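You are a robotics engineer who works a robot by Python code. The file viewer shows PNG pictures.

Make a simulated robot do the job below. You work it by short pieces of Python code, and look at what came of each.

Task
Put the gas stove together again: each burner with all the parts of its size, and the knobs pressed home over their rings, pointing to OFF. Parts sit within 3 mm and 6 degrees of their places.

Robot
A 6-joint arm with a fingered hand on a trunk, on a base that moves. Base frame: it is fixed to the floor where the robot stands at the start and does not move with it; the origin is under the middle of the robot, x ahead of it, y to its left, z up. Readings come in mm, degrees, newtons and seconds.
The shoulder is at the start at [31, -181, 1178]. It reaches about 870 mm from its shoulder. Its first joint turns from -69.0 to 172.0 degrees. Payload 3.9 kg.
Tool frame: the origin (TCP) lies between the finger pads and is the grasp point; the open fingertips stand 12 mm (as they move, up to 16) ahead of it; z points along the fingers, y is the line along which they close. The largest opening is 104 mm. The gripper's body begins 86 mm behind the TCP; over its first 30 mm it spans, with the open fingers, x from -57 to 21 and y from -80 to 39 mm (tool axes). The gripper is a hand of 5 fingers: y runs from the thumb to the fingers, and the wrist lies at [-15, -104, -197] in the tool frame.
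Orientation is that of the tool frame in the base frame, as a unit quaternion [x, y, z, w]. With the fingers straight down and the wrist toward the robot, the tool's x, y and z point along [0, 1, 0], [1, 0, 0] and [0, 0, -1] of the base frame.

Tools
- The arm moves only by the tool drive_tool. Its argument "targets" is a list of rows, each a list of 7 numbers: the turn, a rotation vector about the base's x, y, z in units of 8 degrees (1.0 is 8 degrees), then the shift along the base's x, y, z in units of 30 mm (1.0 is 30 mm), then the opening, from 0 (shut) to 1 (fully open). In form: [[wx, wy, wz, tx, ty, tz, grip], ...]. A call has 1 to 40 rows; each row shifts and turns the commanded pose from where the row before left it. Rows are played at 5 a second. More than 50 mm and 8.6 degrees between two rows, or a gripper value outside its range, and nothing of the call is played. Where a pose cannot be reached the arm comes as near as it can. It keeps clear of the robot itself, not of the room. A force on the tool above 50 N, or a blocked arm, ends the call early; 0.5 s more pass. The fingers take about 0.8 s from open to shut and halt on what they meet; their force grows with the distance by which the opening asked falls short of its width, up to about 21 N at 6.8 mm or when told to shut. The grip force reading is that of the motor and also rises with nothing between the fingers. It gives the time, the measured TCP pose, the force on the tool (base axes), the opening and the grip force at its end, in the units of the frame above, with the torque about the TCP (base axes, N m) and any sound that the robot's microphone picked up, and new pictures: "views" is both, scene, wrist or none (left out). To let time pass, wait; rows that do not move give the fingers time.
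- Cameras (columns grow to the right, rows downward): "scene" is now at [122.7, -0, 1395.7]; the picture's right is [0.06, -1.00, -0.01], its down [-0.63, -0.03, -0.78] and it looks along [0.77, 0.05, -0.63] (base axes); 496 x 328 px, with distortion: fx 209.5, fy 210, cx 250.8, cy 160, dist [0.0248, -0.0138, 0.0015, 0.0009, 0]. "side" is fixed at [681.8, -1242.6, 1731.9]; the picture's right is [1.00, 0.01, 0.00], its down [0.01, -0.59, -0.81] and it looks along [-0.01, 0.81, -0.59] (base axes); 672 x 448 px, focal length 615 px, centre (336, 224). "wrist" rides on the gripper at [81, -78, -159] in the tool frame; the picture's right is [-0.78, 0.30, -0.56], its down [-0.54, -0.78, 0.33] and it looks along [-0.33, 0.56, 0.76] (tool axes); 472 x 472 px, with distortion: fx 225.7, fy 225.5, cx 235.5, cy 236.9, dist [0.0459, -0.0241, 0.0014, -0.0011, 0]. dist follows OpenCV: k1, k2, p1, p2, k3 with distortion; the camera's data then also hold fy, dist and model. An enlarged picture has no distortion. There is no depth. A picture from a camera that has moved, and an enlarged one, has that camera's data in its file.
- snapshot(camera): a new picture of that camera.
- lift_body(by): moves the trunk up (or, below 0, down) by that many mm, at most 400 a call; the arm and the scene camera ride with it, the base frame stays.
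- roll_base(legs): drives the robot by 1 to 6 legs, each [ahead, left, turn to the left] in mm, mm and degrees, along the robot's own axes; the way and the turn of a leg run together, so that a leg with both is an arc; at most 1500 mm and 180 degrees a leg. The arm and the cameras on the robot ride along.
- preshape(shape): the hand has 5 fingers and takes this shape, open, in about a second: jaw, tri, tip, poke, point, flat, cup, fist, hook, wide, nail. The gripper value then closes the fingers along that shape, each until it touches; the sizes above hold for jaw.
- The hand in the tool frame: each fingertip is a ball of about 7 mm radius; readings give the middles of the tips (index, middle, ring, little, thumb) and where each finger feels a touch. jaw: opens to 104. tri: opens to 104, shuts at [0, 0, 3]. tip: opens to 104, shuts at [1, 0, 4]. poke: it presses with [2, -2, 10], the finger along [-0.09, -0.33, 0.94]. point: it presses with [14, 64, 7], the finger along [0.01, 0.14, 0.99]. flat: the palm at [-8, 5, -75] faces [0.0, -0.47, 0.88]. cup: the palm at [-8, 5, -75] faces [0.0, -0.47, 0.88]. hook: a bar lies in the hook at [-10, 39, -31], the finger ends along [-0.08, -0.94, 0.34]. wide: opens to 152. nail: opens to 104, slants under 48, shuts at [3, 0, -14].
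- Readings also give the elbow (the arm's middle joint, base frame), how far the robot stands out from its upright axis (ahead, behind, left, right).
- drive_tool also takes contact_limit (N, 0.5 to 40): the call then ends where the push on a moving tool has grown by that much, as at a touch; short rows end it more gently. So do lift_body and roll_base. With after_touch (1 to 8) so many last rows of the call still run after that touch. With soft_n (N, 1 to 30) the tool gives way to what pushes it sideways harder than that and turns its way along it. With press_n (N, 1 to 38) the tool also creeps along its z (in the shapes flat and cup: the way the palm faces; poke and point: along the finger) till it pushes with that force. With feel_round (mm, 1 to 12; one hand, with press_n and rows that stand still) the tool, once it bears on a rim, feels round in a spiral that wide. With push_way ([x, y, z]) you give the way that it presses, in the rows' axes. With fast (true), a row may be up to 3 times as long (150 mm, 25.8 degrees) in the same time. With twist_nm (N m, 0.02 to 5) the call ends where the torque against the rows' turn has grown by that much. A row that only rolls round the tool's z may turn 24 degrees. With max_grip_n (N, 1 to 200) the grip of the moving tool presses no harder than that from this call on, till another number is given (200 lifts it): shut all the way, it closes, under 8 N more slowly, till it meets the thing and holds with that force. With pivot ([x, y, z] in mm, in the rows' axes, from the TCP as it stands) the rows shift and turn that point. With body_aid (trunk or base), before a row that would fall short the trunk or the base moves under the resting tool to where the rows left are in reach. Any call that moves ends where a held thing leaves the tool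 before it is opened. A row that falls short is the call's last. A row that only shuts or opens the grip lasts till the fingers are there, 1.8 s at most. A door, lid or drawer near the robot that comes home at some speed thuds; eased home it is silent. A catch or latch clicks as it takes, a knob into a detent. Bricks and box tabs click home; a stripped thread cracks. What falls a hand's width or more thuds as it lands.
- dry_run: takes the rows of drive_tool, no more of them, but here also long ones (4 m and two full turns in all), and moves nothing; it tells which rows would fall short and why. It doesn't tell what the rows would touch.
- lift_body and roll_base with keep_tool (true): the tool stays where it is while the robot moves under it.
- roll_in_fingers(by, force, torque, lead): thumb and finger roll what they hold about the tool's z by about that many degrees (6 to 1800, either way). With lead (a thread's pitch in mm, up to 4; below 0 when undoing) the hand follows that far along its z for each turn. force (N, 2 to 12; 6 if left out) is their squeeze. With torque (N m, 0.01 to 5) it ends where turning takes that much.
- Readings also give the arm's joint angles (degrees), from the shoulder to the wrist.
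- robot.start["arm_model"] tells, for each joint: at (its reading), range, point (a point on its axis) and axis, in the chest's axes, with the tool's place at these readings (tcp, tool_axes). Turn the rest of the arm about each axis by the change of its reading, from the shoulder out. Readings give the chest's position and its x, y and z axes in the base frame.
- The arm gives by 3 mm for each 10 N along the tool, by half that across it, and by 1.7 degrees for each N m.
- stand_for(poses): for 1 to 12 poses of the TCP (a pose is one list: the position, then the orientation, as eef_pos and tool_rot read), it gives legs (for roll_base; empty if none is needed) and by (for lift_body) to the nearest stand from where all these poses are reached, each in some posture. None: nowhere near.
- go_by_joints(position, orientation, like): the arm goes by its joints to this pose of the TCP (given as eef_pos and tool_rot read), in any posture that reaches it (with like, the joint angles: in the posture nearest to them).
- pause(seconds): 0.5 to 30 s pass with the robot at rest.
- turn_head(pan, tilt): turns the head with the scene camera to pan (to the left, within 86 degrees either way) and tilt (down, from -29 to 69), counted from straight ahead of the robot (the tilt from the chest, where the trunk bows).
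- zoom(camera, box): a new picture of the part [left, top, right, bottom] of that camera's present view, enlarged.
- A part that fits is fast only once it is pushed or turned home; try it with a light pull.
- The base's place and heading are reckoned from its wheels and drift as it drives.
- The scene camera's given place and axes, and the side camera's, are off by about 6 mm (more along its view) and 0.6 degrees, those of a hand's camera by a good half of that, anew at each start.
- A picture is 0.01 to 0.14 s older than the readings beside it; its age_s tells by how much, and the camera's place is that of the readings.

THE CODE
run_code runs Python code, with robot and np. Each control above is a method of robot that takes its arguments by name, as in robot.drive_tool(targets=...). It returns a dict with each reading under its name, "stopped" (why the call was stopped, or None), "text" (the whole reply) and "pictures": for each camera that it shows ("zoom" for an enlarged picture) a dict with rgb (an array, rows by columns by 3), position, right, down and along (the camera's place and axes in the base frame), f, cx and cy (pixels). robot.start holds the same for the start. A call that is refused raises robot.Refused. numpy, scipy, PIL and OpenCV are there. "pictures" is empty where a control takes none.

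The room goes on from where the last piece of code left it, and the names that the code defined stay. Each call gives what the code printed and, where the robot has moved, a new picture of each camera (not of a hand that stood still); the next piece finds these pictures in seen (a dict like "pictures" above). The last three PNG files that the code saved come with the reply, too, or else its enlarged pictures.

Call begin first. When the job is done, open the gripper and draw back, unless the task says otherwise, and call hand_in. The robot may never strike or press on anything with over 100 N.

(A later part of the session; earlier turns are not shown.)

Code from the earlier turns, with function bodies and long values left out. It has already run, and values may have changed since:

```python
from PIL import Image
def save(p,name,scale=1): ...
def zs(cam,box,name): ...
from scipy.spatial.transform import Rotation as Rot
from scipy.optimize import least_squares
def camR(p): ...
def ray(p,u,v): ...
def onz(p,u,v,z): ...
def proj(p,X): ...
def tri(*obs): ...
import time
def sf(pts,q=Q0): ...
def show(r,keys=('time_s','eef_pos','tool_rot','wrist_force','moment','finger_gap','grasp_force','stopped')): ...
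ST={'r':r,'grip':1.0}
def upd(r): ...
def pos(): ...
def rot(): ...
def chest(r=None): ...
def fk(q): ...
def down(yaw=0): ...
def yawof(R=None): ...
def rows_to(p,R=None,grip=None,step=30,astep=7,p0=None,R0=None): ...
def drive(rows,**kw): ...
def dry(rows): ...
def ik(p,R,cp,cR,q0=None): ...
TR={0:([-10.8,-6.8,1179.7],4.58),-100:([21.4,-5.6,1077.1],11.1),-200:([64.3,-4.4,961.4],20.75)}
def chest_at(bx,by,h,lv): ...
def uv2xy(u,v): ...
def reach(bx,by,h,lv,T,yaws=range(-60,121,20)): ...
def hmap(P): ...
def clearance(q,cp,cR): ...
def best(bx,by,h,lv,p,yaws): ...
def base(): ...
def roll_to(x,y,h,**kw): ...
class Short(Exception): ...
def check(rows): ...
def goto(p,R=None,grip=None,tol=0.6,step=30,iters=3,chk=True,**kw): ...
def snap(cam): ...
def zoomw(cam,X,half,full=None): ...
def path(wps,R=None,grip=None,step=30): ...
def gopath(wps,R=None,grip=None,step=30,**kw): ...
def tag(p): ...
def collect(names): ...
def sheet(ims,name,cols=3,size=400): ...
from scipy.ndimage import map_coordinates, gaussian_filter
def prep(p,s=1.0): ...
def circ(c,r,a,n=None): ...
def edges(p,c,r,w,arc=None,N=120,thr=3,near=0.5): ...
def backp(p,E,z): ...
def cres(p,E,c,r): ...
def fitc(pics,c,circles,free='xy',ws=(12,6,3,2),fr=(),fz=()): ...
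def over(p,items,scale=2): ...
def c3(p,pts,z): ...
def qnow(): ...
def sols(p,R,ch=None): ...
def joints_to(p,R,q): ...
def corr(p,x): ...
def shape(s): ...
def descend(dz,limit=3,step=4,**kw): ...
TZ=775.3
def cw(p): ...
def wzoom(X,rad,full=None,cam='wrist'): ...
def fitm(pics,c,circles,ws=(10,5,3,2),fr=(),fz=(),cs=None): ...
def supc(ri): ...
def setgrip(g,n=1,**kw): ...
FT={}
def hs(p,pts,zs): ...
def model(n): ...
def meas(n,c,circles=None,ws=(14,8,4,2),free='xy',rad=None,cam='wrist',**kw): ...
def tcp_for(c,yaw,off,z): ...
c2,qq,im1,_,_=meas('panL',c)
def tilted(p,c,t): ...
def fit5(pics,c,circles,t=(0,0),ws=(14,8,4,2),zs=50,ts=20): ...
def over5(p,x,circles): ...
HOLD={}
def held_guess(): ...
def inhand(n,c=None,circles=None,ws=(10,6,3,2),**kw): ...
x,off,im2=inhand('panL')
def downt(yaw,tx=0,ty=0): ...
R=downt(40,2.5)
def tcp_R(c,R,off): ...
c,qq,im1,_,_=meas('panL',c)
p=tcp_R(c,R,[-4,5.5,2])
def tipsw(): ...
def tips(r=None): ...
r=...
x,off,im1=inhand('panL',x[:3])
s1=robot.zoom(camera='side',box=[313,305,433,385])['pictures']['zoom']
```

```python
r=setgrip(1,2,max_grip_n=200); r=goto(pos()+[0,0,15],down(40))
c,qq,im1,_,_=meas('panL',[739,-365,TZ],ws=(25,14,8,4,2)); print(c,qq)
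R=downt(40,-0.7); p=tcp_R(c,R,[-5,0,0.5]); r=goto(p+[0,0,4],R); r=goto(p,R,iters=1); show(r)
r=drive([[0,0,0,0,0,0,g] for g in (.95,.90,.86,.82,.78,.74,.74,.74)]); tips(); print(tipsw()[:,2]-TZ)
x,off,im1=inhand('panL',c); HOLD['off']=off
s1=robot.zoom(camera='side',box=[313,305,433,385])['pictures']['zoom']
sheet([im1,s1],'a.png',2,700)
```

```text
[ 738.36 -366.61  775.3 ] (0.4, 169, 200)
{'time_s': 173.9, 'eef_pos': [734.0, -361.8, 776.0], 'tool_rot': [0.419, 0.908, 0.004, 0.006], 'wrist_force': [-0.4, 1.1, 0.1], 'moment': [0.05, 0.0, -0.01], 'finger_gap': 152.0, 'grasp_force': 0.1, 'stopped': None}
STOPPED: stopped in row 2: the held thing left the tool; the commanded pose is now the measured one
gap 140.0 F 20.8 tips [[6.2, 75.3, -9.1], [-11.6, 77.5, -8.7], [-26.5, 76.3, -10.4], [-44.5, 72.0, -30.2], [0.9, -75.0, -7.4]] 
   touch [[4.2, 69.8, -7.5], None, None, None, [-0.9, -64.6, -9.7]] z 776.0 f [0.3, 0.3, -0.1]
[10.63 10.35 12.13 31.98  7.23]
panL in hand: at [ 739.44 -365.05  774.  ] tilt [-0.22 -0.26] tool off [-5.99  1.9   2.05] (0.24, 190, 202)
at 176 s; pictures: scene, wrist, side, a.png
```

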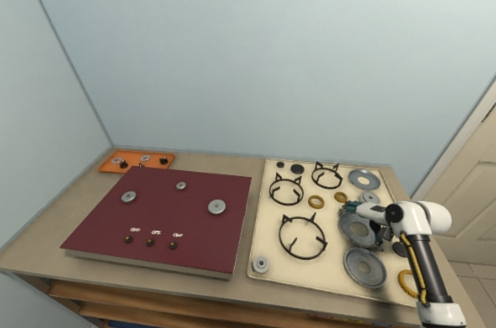

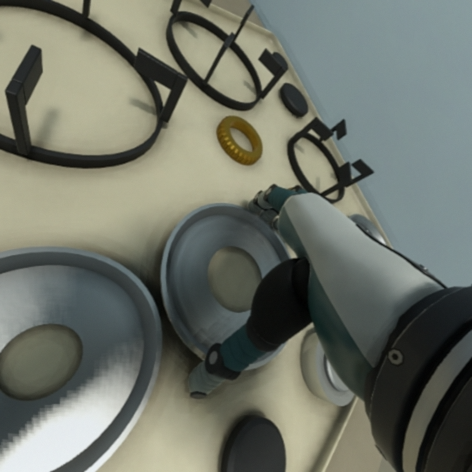

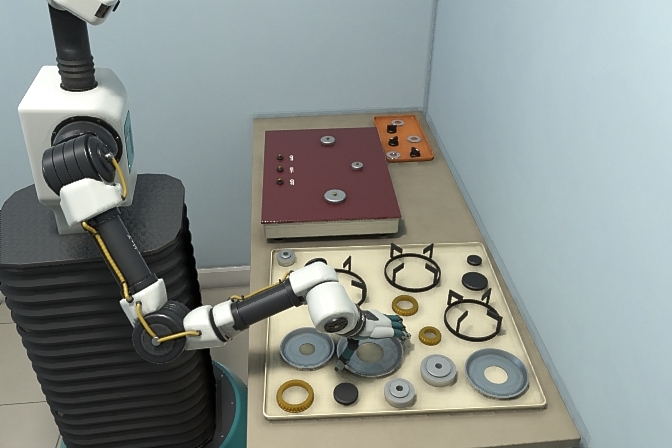

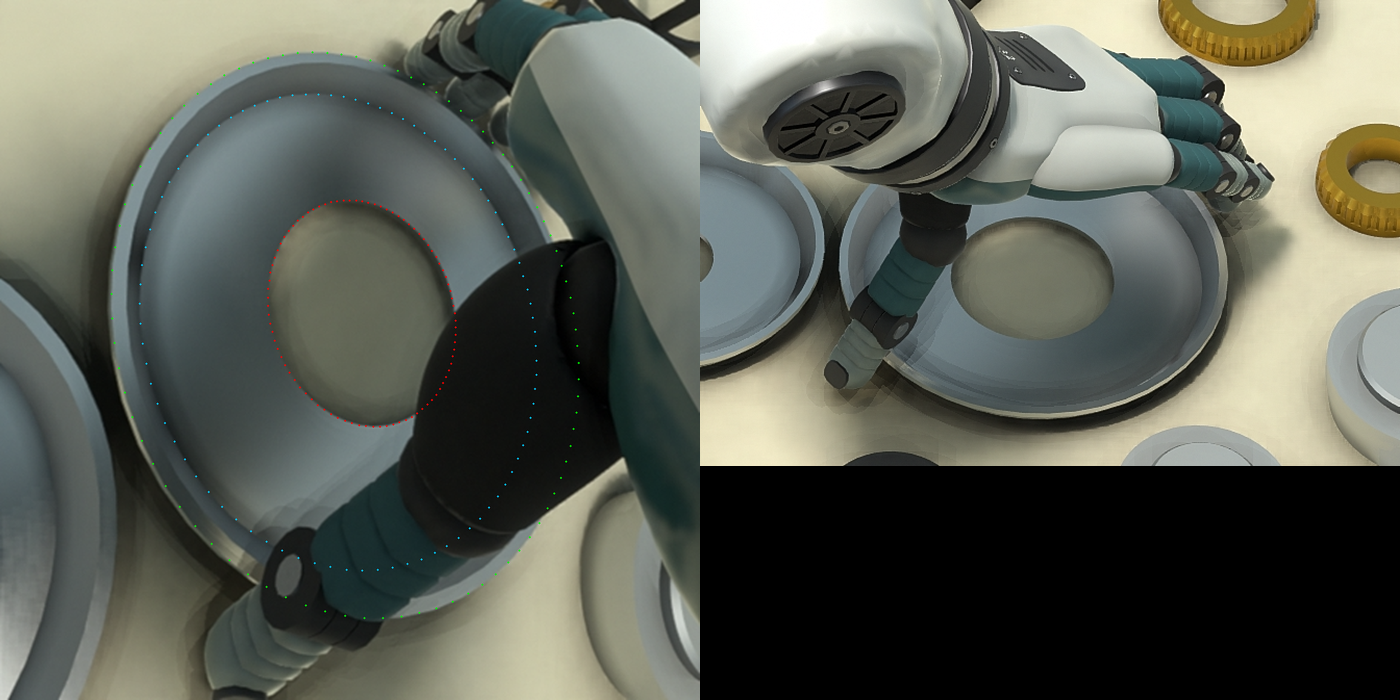

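```python
for g in (.86,.8,.74):
    r=setgrip(g,3); print(r['stopped']); tips()
print(tipsw()[:,2]-TZ)
x,off,im1=inhand('panL',c); HOLD['off']=off
s1=robot.zoom(camera='side',box=[313,305,433,385])['pictures']['zoom']
sheet([im1,s1],'a.png',2,700)
```

```text
None
gap 131.0 F 8.0 tips [[6.0, 69.6, -5.1], [-11.4, 74.5, -6.7], [-27.3, 69.6, -5.2], [-43.0, 65.8, -25.7], [0.2, -61.8, -0.7]] 
   touch [[10.0, 75.9, 0.4], [-9.1, 77.9, -0.4], [-28.4, 73.9, 0.0], None, [-0.7, -56.9, -3.1]] z 783.2 f [-1.8, -0.3, 9.7]
None
gap 124.5 F 9.3 tips [[6.5, 56.8, 0.5], [-11.2, 76.8, -5.8], [-26.6, 70.6, -5.3], [-42.6, 63.2, -22.8], [1.4, -58.1, -0.2]] 
   touch [None, [-10.1, 80.3, 1.7], [-29.5, 75.5, 1.1], None, [2.2, -58.5, -0.2]] z 783.9 f [-1.1, -0.2, 12.3]
None
gap 115.5 F 7.0 tips [[5.0, 58.2, 1.2], [-12.2, 74.4, -3.0], [-28.1, 59.5, 0.0], [-42.4, 55.7, -18.9], [0.8, -59.9, 1.1]] 
   touch [None, [-11.1, 76.7, 3.1], None, None, [0.9, -58.2, 0.2]] z 783.3 f [0.3, 0.5, 11.4]
[ 9.04 14.14 10.78 29.72  4.51]
panL in hand: at [ 737.07 -365.24  777.18] tilt [2.01 2.31] tool off [-2.67 -1.85  6.09] (0.57, 37, 49)
at 179 s; pictures: scene, wrist, side, a.png
```

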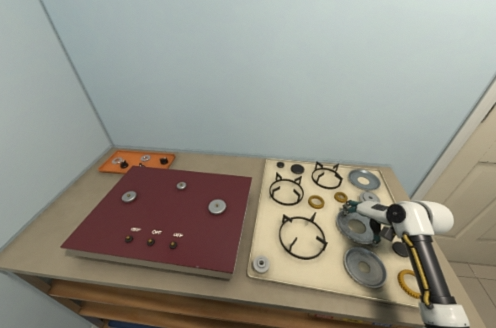

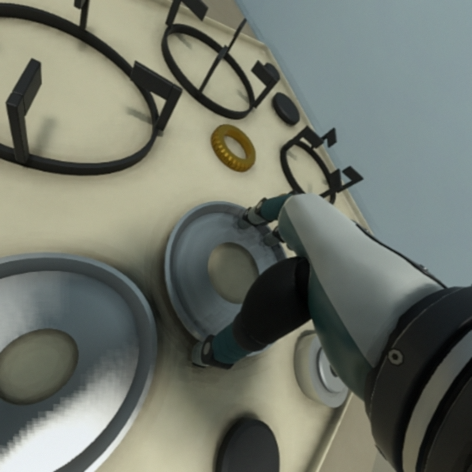

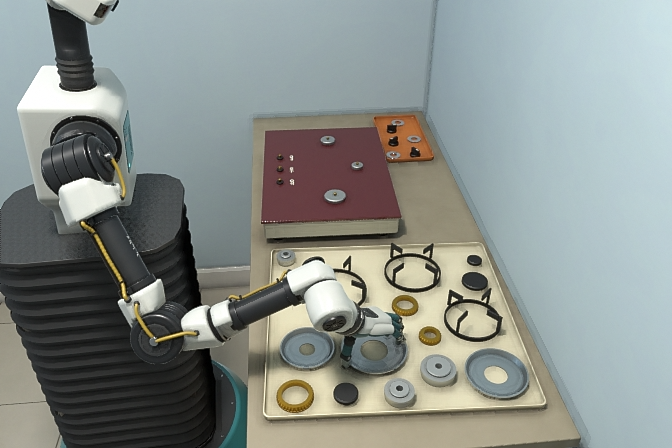

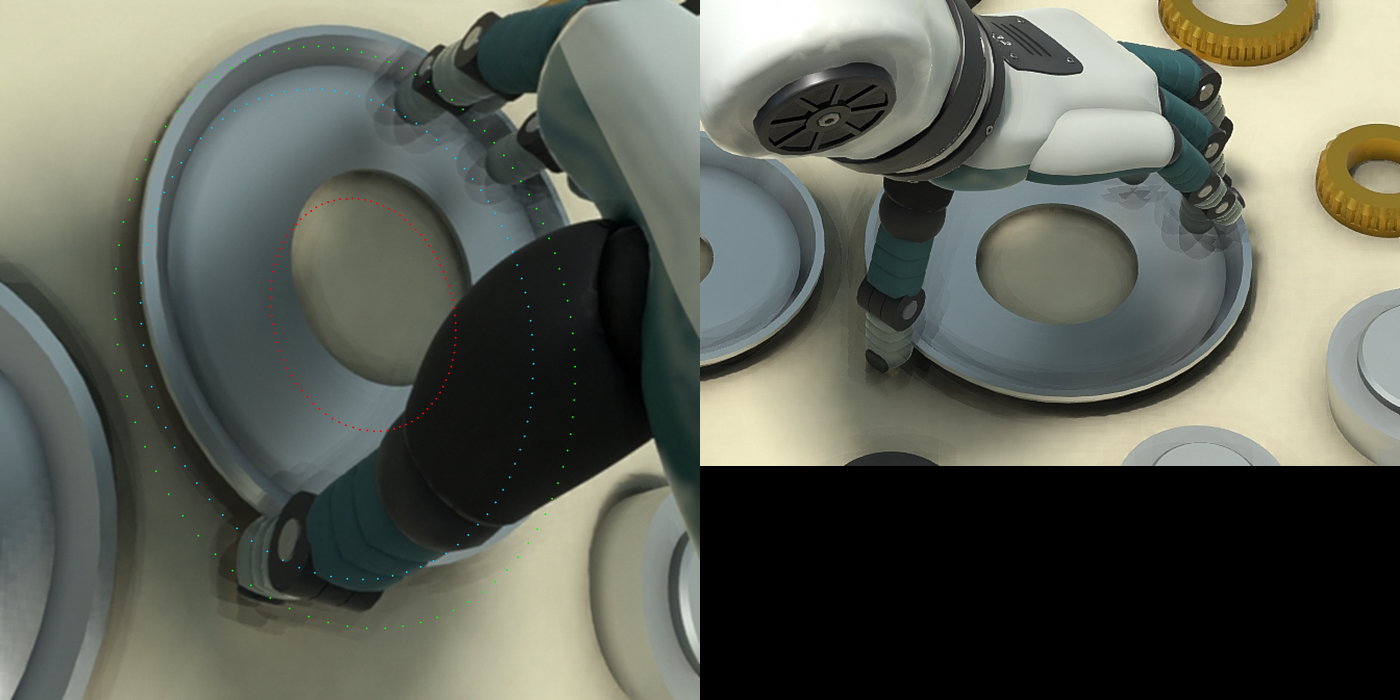

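```python
r=drive([[0,0,0,0,0,8/30,ST['grip']]]*3); r=goto([740,-360,930],down(0)); 
ims=[]
for s,gs in [('cup',[1,.85,.7,.55,.4,.25]),('hook',[1,.7,.4]),('flat',[1,.7,.4])]:
    shape(s); FT[s]=[]
    for g in gs:
        r=setgrip(g,3); FT[s].append((g,r['finger_gap'],np.array(r['fingertips']))); print(s,g,r['finger_gap'],r['grasp_force'],r['fingertips'])
        if s=='cup' or g==1: ims.append(robot.zoom(camera='side',box=[300,230,450,330])['pictures']['zoom'])
shape('nail'); r=setgrip(.42,3); ims.append(robot.zoom(camera='side',box=[325,255,415,315])['pictures']['zoom'])
S=Image.new('RGB',(1500,1000))
for i,p in enumerate(ims): S.paste(Image.fromarray(p['rgb']).resize((500,333)),((i%3)*500,(i//3)*333))
S.save('a.png')
```

```text
cup 1 60.1 0.0 [[20.8, 98.3, -27.6], [-10.4, 109.8, -24.3], [-38.3, 97.6, -24.2], [-65.1, 77.4, -39.6], [53.1, 41.3, -35.3]]
cup 0.85 51.2 0.0 [[19.1, 95.5, -23.3], [-10.1, 104.7, -17.9], [-38.0, 97.0, -23.4], [-63.0, 73.0, -35.2], [54.5, 38.9, -34.9]]
cup 0.7 40.8 0.1 [[18.3, 90.3, -19.2], [-10.5, 100.3, -13.2], [-37.3, 91.6, -18.1], [-61.4, 70.4, -32.5], [54.7, 41.0, -35.1]]
cup 0.55 34.7 0.2 [[16.4, 86.0, -15.3], [-10.8, 95.9, -8.6], [-36.1, 86.5, -14.3], [-62.0, 66.3, -28.3], [53.3, 39.9, -35.2]]
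cup 0.4 24.2 0.0 [[17.1, 80.4, -11.1], [-9.6, 90.1, -5.6], [-36.4, 82.6, -9.9], [-61.6, 61.4, -23.8], [53.3, 39.9, -35.2]]
cup 0.25 14.7 0.0 [[16.5, 72.2, -6.7], [-10.4, 79.8, 1.2], [-34.5, 72.7, -3.3], [-57.5, 53.9, -20.1], [53.9, 40.7, -34.1]]
hook 1 39.8 0.0 [[7.6, 33.2, -17.1], [-10.1, 36.9, -9.6], [-27.8, 31.7, -15.9], [-46.3, 22.7, -29.7], [50.0, 48.2, -42.8]]
hook 0.7 27.9 0.1 [[7.9, 18.5, -25.3], [-9.2, 19.5, -20.4], [-29.0, 14.6, -26.1], [-45.3, 9.5, -38.6], [49.9, 48.0, -40.4]]
hook 0.4 16.4 0.0 [[7.2, 9.1, -36.9], [-11.3, 9.3, -33.4], [-27.7, 5.8, -37.5], [-44.3, 1.9, -49.2], [49.5, 48.5, -42.5]]
flat 1 96.1 0.0 [[11.6, 96.1, -25.2], [-10.5, 105.5, -19.2], [-32.6, 96.8, -24.0], [-55.1, 75.6, -35.9], [39.8, 56.1, -47.1]]
flat 0.7 96.1 0.1 [[11.6, 96.1, -25.2], [-10.5, 105.5, -19.2], [-32.6, 96.8, -24.0], [-54.9, 75.3, -36.9], [39.8, 56.1, -47.1]]
flat 0.4 96.1 0.1 [[11.6, 96.1, -25.2], [-10.5, 105.5, -19.2], [-32.6, 96.8, -24.0], [-54.9, 75.3, -36.9], [39.8, 56.1, -47.1]]
at 212 s; pictures: scene, wrist, side, a.png
```

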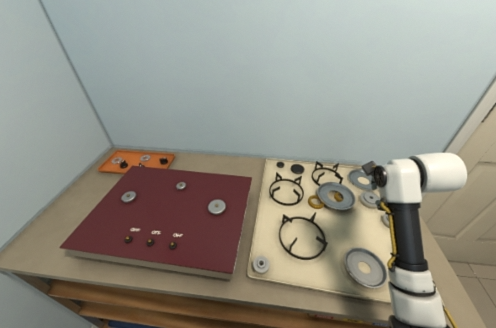

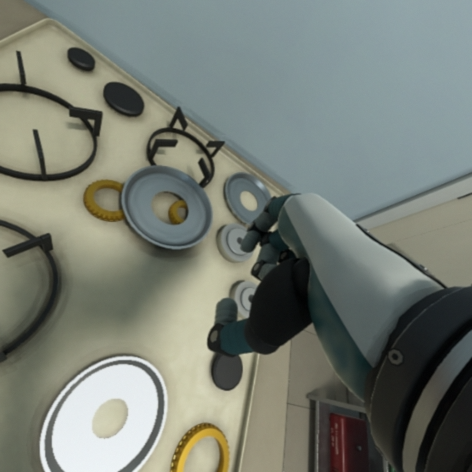

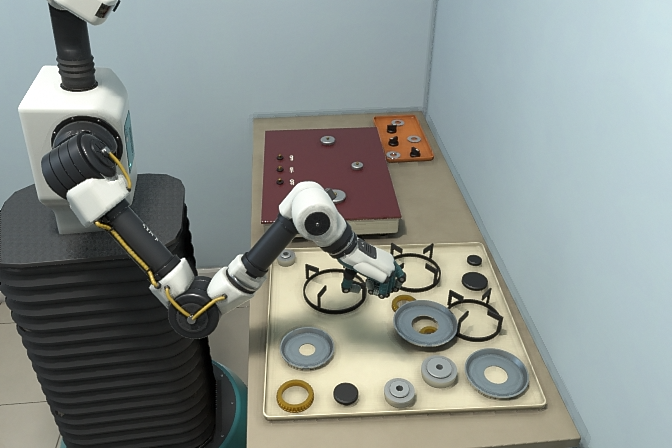

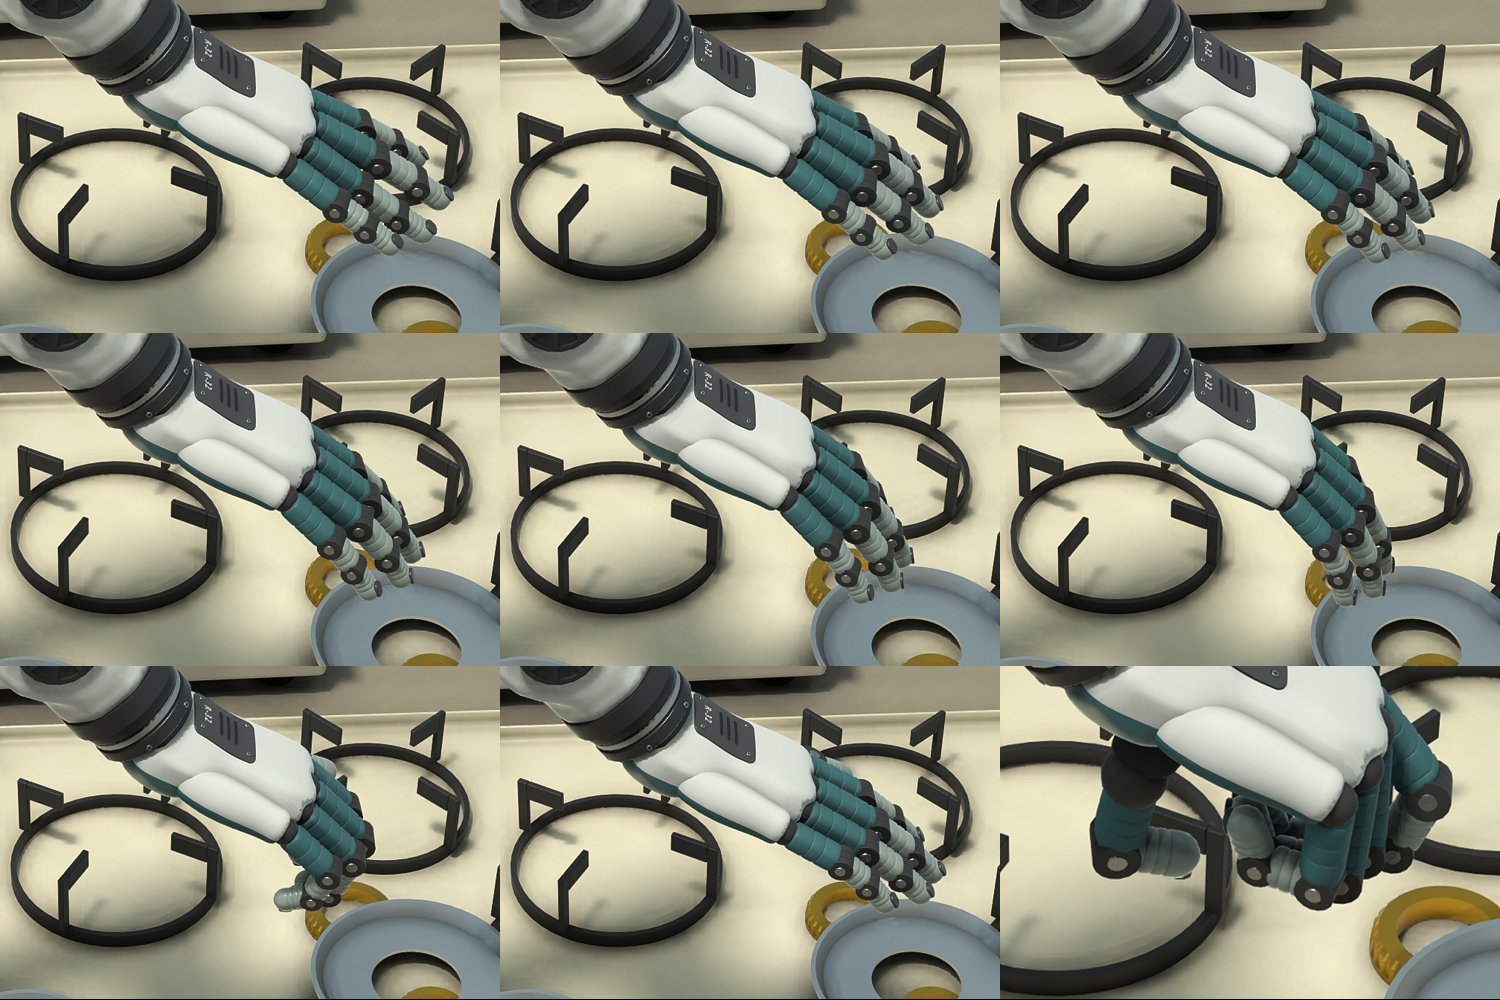

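```python
shape('tri')
r=goto([800,-350,900],down(10))
w1=wzoom([865,-300,785],110); 
s1=robot.zoom(camera='side',box=[375,285,505,372])['pictures']['zoom']
s2=robot.zoom(camera='side',box=[255,230,555,430])['pictures']['zoom']
sheet([w1],'a.png',1,900); save(s1,'b.png',1.5); save(s2,'c.png',1.5)
```

```text
at 220 s; pictures: scene, wrist, side, a.png, b.png, c.png
```

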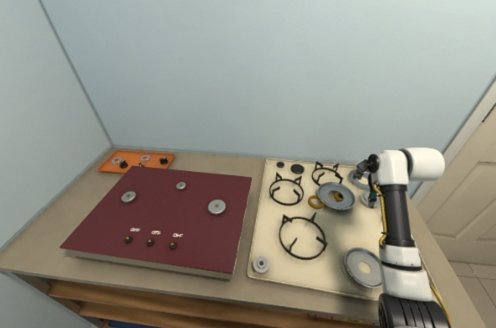

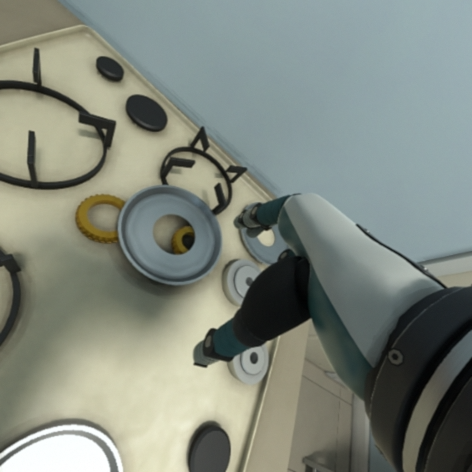

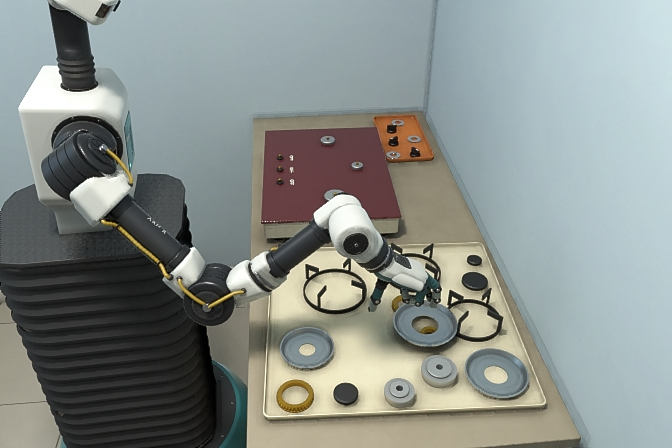

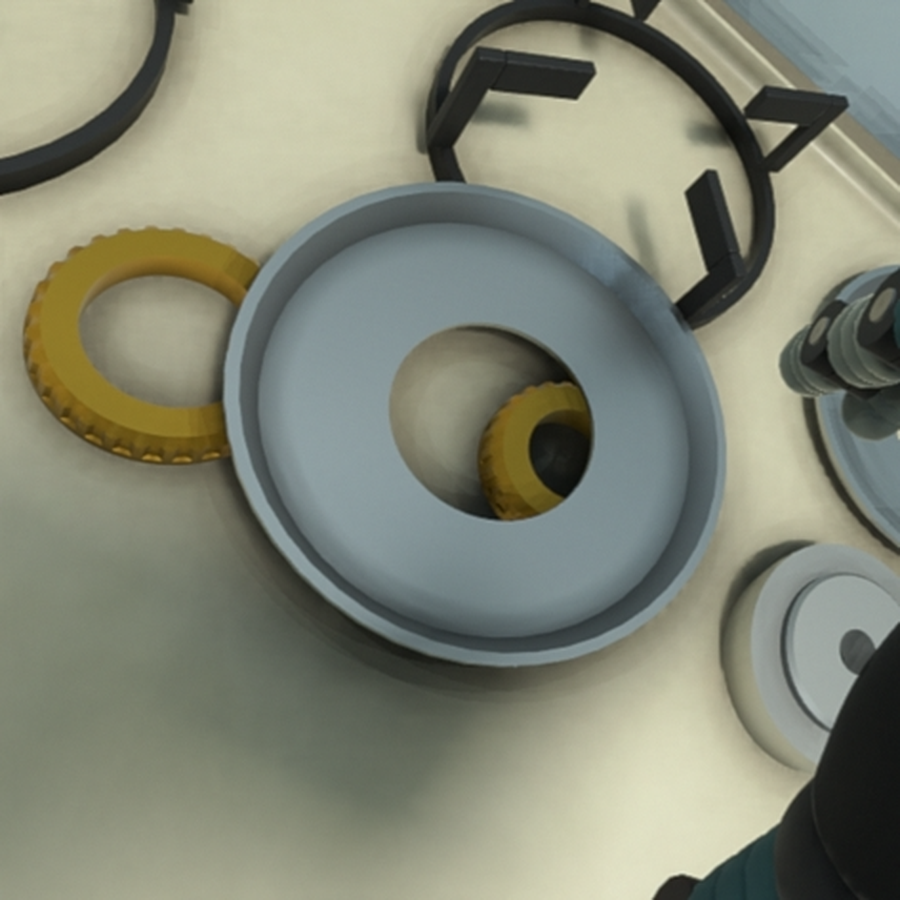

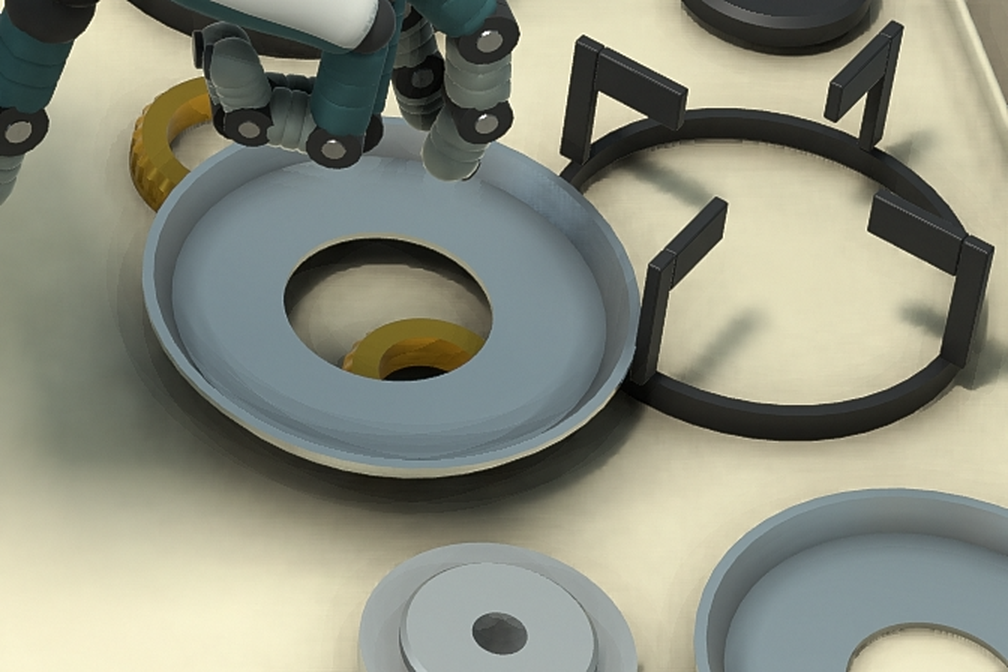

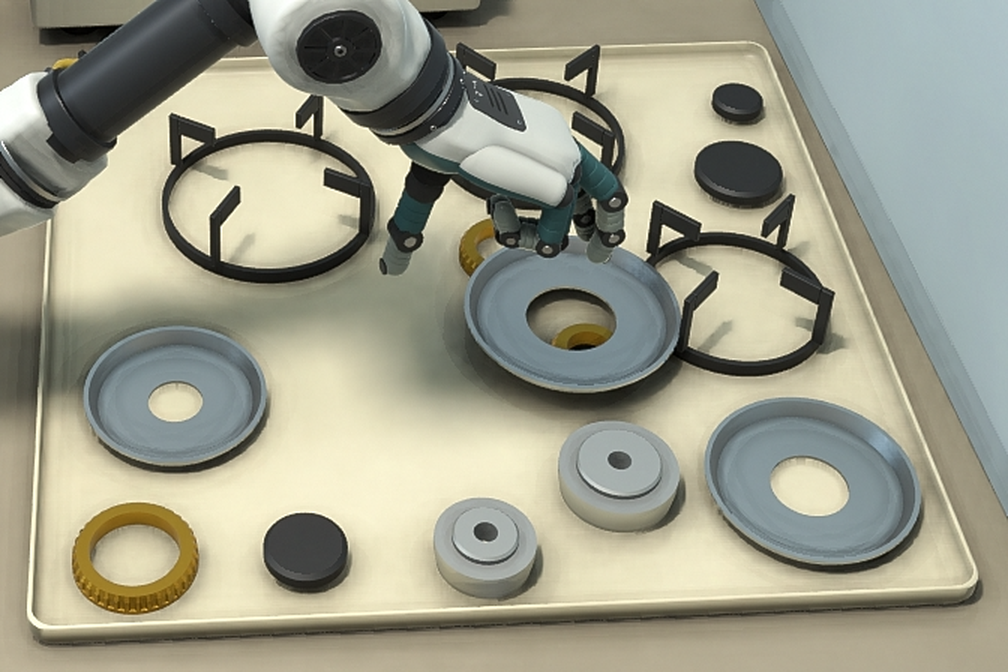

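```python
r=goto([735,-365,830],down(10)); shape('poke'); r=upd(robot.pause(seconds=1.5)); f0=np.array(r['wrist_force']); print('free',f0, r.get('mean force'))
r=goto([735,-365,795],down(10))
r=descend(15,2,2); show(r)
r=drive([[0,0,0,0,0,-1.2/30,1]]); r=upd(robot.pause(seconds=1.5)); print(pos(),np.array(r['wrist_force'])-f0,r.get('touch'),r['fingertips'][0])
for i in range(5):
    r=drive([[0,0,0,0,-2/30,0,1]]*2); r=upd(robot.pause(seconds=1.0)); print(pos(),np.array(r['wrist_force'])-f0,r.get('touch'),r['fingertips'][0])
r=goto(pos()+[0,0,40],down(10))
```

```text
free [ 0.7 -0.6  0.1] [0.06, 0.12, -0.07]
{'time_s': 233.5, 'eef_pos': [733.3, -363.3, 785.4], 'tool_rot': [0.644, 0.765, 0.0, -0.003], 'wrist_force': [-0.5, 0.7, -0.3], 'moment': [-0.05, -0.01, 0.04], 'finger_gap': 0.1, 'grasp_force': 0.0, 'stopped': "stopped in row 8: the force on the tool changed by as much as was asked; the commanded pose now lies on the row's line, as far along as the tool got"}
[ 732.1 -364.3  784.1] [-0.9  1.2  2.2] [[4.4, 3.4, 10.8], None, None, None, None] [1.6, -0.8, 3.1]
[ 732.5 -367.6  784.2] [-1.9  0.7  2.9] [[5.0, 3.3, 11.3], None, None, None, None] [1.7, 1.0, 3.2]
[ 733.4 -371.   784.4] [-1.3  0.7  1.4] [[4.8, 3.1, 11.3], None, None, None, None] [2.3, -0.1, 2.8]
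[ 732.7 -376.6  784.6] [0.3 0.7 2.5] [[4.8, 3.7, 9.9], None, None, None, None] [2.3, -0.1, 2.8]
[ 733.2 -381.   786.7] [-0.9  1.   4.8] [[3.4, 7.2, 11.1], None, None, None, None] [1.7, 3.5, 4.2]
[ 734.4 -384.6  786.4] [-2.5  0.6  4.3] [[4.9, 5.0, 12.6], None, None, None, None] [2.7, 2.0, 3.9]
at 247 s; pictures: scene, wrist, side
```

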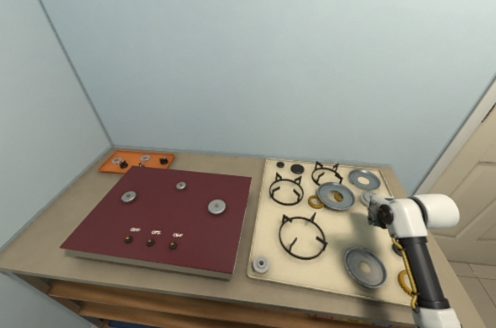

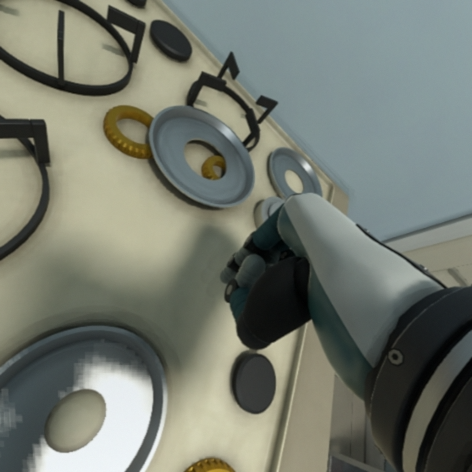

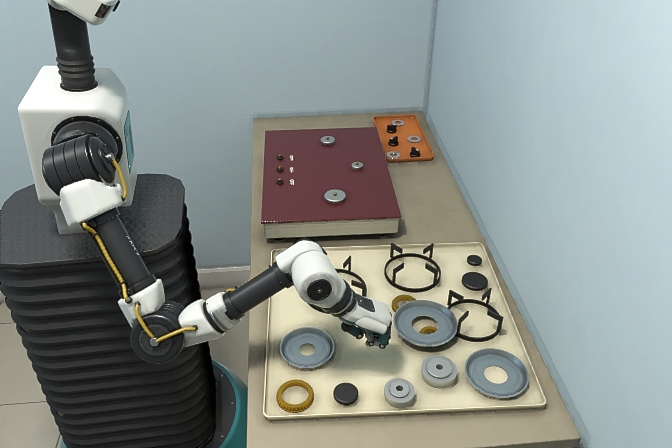

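```python
shape('tri')
TR[100]=([-35,-7.5,1275],-0.5)   # guess, checked later
def hmap(P):
    u=P[:,0]*.9942+P[:,1]*.108; v=-P[:,0]*.108+P[:,1]*.9942
    h=np.where(u>445-55,790,0.); h=np.where((u>500-55)&(v<0),825,h); h=np.where((u>475-55)&(v>-110)&(v<490),880,h); h=np.where((u>600-55)&(v>-110)&(v<490),900,h); return h
def score(bx,by,h,lv,poses):
    cp,cR=chest_at(bx,by,h,lv); q=[25,28,95,35,-80,-10]; worst=99; info=[]
    for p,R in poses:
        e,q,el,m=ik(p,R,cp,cR,q)
        if e>1: return -e,None
        cl=clearance(q,cp,cR); s=min(m,cl*0.6,(75-q[1])*1.0,(q[2]-25)*.8,abs(q[4])-15); worst=min(worst,s); info.append((q.round(0).tolist(),round(cl)))
    return worst,info
def stands(poses,us=(135,70),vs=range(-400,401,80),hs=(6,21,36,51),lvs=(0,),top=4):
    out=[]; c=np.mean([p for p,R in poses],0)
    for lv in lvs:
      for u in us:
        for v in vs:
          for h in hs:
            b=uv2xy(u,v); cp,cR=chest_at(*b,h,lv); loc=cR.T@(c-cp)
            if not(-480<loc[1]<-60 and 300<loc[0]<900): continue
            s,info=score(*b,h,lv,poses)
            if info: out.append((round(s,1),u,v,h,lv,info))
    out.sort(key=lambda a:-a[0])
    for o in out[:top]: print('  ',o)
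    return out
SE={'L':np.array([663,101,850.]),'S':np.array([723,260,850.]),'M':np.array([637,407,850.])}
t0=time.time()
for k,s in SE.items():
  for y in (10,45):
    print(k,y); stands([(s+[0,0,15],down(y)),(s+[0,0,110],down(y))],top=3)
print(time.time()-t0)
```

```text
L 10
   (24.1, 70, 320, 21, 0, [([17.0, 42.0, 106.0, 32.0, -79.0, 21.0], 86), ([26.0, 48.0, 111.0, 40.0, -91.0, 24.0], 158)])
   (19.6, 70, 400, 6, 0, [([38.0, 23.0, 86.0, 25.0, -83.0, -5.0], 83), ([47.0, 24.0, 90.0, 27.0, -95.0, -3.0], 118)])
   (17.2, 135, 400, 6, 0, [([25.0, 31.0, 104.0, 32.0, -85.0, 4.0], 76), ([35.0, 34.0, 108.0, 36.0, -98.0, 7.0], 107)])
L 45
   (19.5, 70, 240, 21, 0, [([25.0, 36.0, 103.0, 49.0, -84.0, -13.0], 57), ([34.0, 40.0, 107.0, 54.0, -96.0, -7.0], 117)])
   (18.8, 70, 320, 21, 0, [([20.0, 50.0, 97.0, 64.0, -75.0, -17.0], 101), ([29.0, 56.0, 102.0, 69.0, -84.0, -11.0], 147)])
   (17.9, 70, 80, 36, 0, [([17.0, 34.0, 115.0, 36.0, -85.0, 6.0], 74), ([27.0, 40.0, 119.0, 44.0, -97.0, 12.0], 115)])
S 10
   (22.4, 70, -80, 51, 0, [([50.0, -1.0, 63.0, -24.0, -80.0, 39.0], 57), ([58.0, -1.0, 68.0, -24.0, -91.0, 35.0], 106)])
   (22.3, 70, 400, 6, 0, [([50.0, -1.0, 69.0, 2.0, -77.0, -3.0], 75), ([58.0, -1.0, 73.0, 2.0, -89.0, -3.0], 104)])
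   (20.2, 70, 240, 21, 0, [([43.0, -3.0, 80.0, -9.0, -82.0, 10.0], 57), ([51.0, -3.0, 84.0, -9.0, -95.0, 9.0], 81)])
S 45
   (21.3, 70, 320, 36, 0, [([21.0, 48.0, 96.0, 52.0, -74.0, -4.0], 63), ([29.0, 54.0, 101.0, 58.0, -84.0, 1.0], 113)])
   (21.1, 70, 400, 6, 0, [([57.0, 6.0, 59.0, 28.0, -83.0, -39.0], 84), ([64.0, 6.0, 64.0, 28.0, -94.0, -34.0], 130)])
   (20.4, 70, -160, 51, 0, [([59.0, -1.0, 50.0, -4.0, -68.0, 7.0], 79), ([65.0, -1.0, 56.0, -4.0, -80.0, 6.0], 113)])
M 10
   (15.6, 70, 80, 51, 0, [([41.0, -7.0, 80.0, -30.0, -88.0, 37.0], 54), ([50.0, -7.0, 84.0, -31.0, -99.0, 32.0], 115)])
   (12.9, 70, 240, 36, 0, [([34.0, -10.0, 94.0, -25.0, -89.0, 21.0], 40), ([44.0, -10.0, 98.0, -26.0, -102.0, 17.0], 100)])
   (11.3, 70, 400, 21, 0, [([32.0, -6.0, 99.0, -12.0, -90.0, 8.0], 68), ([43.0, -6.0, 102.0, -13.0, -104.0, 6.0], 96)])
M 45
   (21.2, 70, 400, 36, 0, [([16.0, 38.0, 113.0, 39.0, -83.0, 6.0], 52), ([26.0, 44.0, 118.0, 47.0, -94.0, 13.0], 76)])
   (16.2, 70, 0, 51, 0, [([47.0, -6.0, 72.0, -10.0, -78.0, 8.0], 70), ([56.0, -7.0, 76.0, -10.0, -90.0, 7.0], 97)])
   (15.9, 70, 80, 51, 0, [([38.0, 1.0, 89.0, -3.0, -86.0, 5.0], 47), ([48.0, 1.0, 93.0, -3.0, -99.0, 4.0], 67)])
4.551167964935303
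at 248 s; pictures: scene, wrist, side
```

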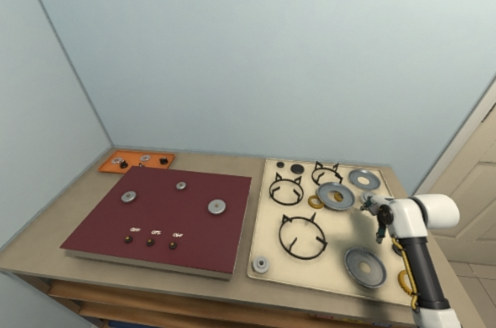

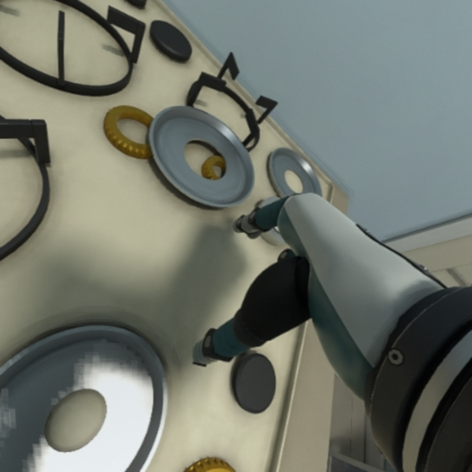

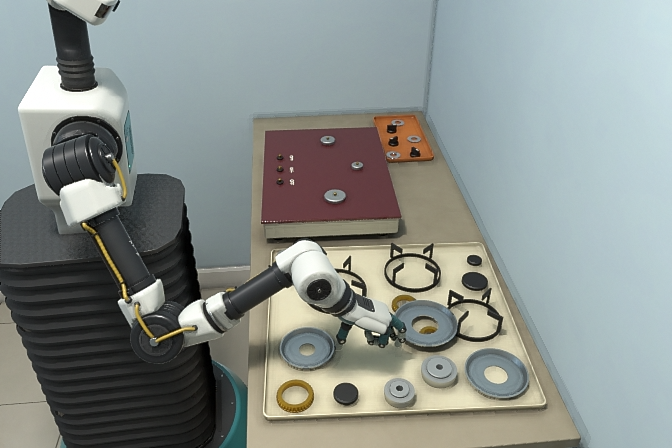

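```python
def Rz(h): return Rot.from_euler('z',h,degrees=True)
def rob2w(p):
    b=base(); return Rz(b[2]).apply([p[0],p[1],0])+[b[0],b[1],p[2]]
def stand_at(t,h,loc=(600,-270)):
    d=Rz(h).apply([loc[0],loc[1],0]); return t[0]-d[0],t[1]-d[1],h
def uv(p): return np.array([p[0]*.9942+p[1]*.108,-p[0]*.108+p[1]*.9942])
def carry(z=985,loc=(590,-270),dyaw=8,keep=None):
    """up first, then to the carrying place; only the yaw of the tool changes"""
    R=rot() if keep is None else keep
    Rn=Rz(base()[2]+dyaw-yawof(R))*R
    p=pos(); up=np.array([p[0],p[1],max(p[2],z-40)])
    return gopath([(up,R),(rob2w([loc[0],loc[1],z]),Rn)],iters=0)
def travel(x,y,h):
    u,v=uv([x,y]); assert u<150 and -420<v<415,(u,v); assert pos()[2]>940
    r=roll_to(x,y,h); print('base',base()); return r
def coarse(p,c,circles,span=18,st=1.0):
    g=prep(p); s=max(1.0,p['f']/np.linalg.norm(np.array(p['position'])-c)*0.5)
    G=[(gaussian_filter(g[...,i],s,order=(0,1)),gaussian_filter(g[...,i],s,order=(1,0))) for i in range(3)]
    P=[];N=[]
    for k in circles:
        arc=k[2] if len(k)>2 else None
        if arc is None: a=np.linspace(0,2*np.pi,48,endpoint=False)
        else:
            d=np.array(p['position'])[:2]-np.array(c)[:2]; a=np.arctan2(d[1],d[0])+np.radians(np.linspace(arc[0],arc[1],int(48*(arc[1]-arc[0])/360)+2))
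        X=circ(np.array(c)+[0,0,k[1]],k[0],a); t=proj(p,circ(np.array(c)+[0,0,k[1]],k[0],a+1e-3))-proj(p,X); t/=np.linalg.norm(t,axis=1)[:,None]
        P.append(X);N.append(np.c_[t[:,1],-t[:,0]])
    P=np.vstack(P);N=np.vstack(N); o=np.arange(-span,span+.01,st); D=np.array([(a,b,0) for a in o for b in o])
    U=proj(p,(P[None]+D[:,None]).reshape(-1,3)); Nn=np.tile(N,(len(D),1)); co=[U[:,1],U[:,0]]
    al=0;ac=0
    for gx,gy in G:
        a=map_coordinates(gx,co,order=1);b=map_coordinates(gy,co,order=1)
        al=al+(a*Nn[:,0]+b*Nn[:,1])**2; ac=ac+(a*Nn[:,1]-b*Nn[:,0])**2
    sc=(np.sqrt(np.maximum(np.sqrt(al)-2*np.sqrt(ac),0))).reshape(len(D),-1).mean(1)
    return np.array(c,float)+D[sc.argmax()]
def find(n,c,circles=None,span=15,cam='wrist',ws=(6,3,2),**kw):
    C=circles or model(n); c=np.array(c,float)
    z=wzoom(c+[0,0,max(k[1] for k in C)/2],max(k[0] for k in C)+max(4,span*.7),cam=cam)
    c0=coarse(z,c,C,span,st=1.0 if span>8 else .5); cc,CC,qq=fitc([z],c0,C,ws=ws,**kw)
    print(n,'at',cc,'moved',(cc-c)[:2],qq,[np.round(k[:2],2).tolist() for k in CC] if kw else ''); return cc,over(z,[(cc,CC)])
r=carry(); r=travel(*stand_at(SE['L'],15)); print(r['text'])
r=goto(SE['L']+[0,0,70],down(20))
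zL=wzoom(SE['L'],45); zS=wzoom(SE['S'],40)
sheet([zL,zS],'a.png',2,700)
```

```text
STOPPED stopped in leg 1: the robot was blocked (the scanner: something stands in the base's way); the commanded pose is now the measured one
base [ 52.6 118.3   9.4]
time_s: 257.4
eef_pos: [676.6, -53.0, 984.7]
tool_rot: [0.593, 0.806, 0.004, -0.004]
wrist_force: [0.1, 0.2, 0.2]
moment: [0.03, -0.04, -0.01]
finger_gap: 103.1
grasp_force: 0.0
shape: tri
fingertips: [[8.4, 54.9, 4.7], [-8.9, 58.7, 3.9], [-24.5, -6.9, -56.1], [-36.6, -8.8, -60.4], [0.6, -59.3, 2.0]]
joint angles: [48.5, 10.7, 0.0, 101.0, 16.5, -107.3, -2.4]
elbow: [367.2, -75.6, 957.0]
trunk travel left (down, up): [-279.0, 178.0]
robot x, y, heading: [52.6, 118.3, 9.4]
stands out: [667.0, 305.0, 284.0, 340.0]
chest position: [48.0, 115.1, 1173.6]
chest axes: [[0.9831, 0.1615, -0.0865], [-0.1619, 0.9868, 0.0024], [0.0858, 0.0116, 0.9962]]
head pan, tilt: [3.6, 34.5]
stops so far: 1
stopped in leg 1: the robot was blocked (the scanner: something stands in the base's way); the commanded pose is now the measured one
at 261 s; pictures: scene, wrist, side, a.png
```

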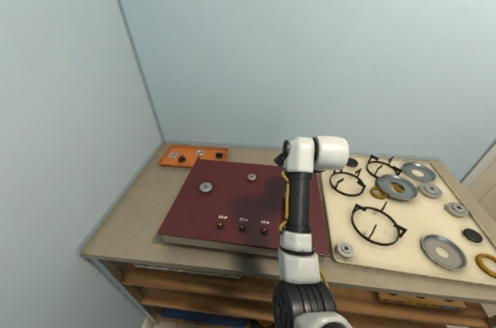

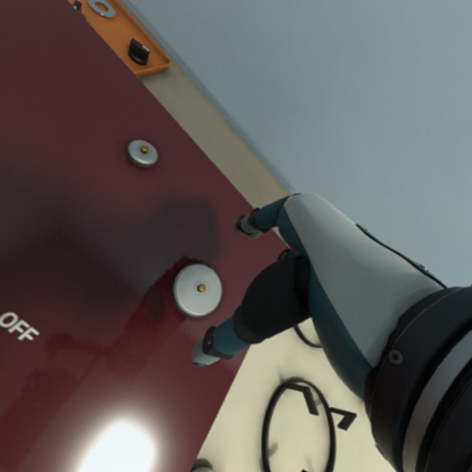

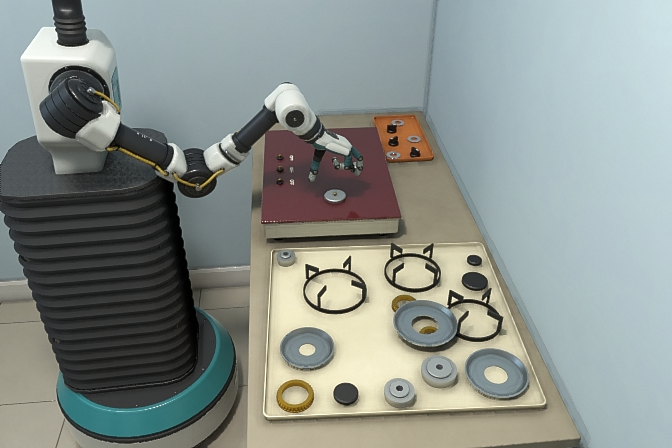

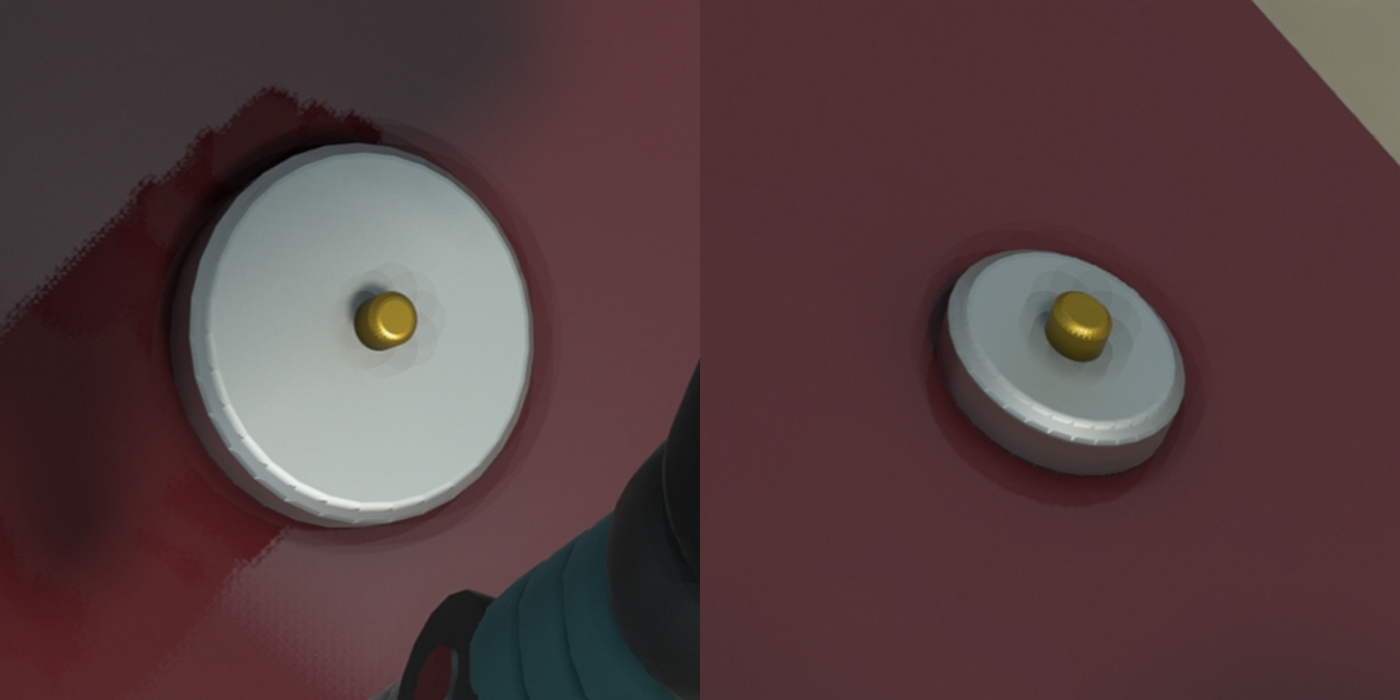

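```python
def travel(x,y,h):
    u,v=uv([x,y]); assert u<150 and -420<v<415,(u,v); assert pos()[2]>940
    r=roll_to(x,y,h); print('base',base())
    if r['stopped']: raise Short(r['stopped'])
    return r
ims=[]
for pan,tilt in [(85,69),(85,35),(40,69),(-85,60)]:
    r=upd(robot.turn_head(pan=pan,tilt=tilt)); ims.append(r['pictures']['scene'])
HV=ims
S=Image.new('RGB',(1488,984))
for i,p in enumerate(ims): S.paste(Image.fromarray(p['rgb']).resize((744,492),Image.LANCZOS),((i%2)*744,(i//2)*492))
S.save('a.png')
r=upd(robot.turn_head(pan=0,tilt=38))
```

```text
at 270 s; pictures: scene, wrist, side, a.png
```

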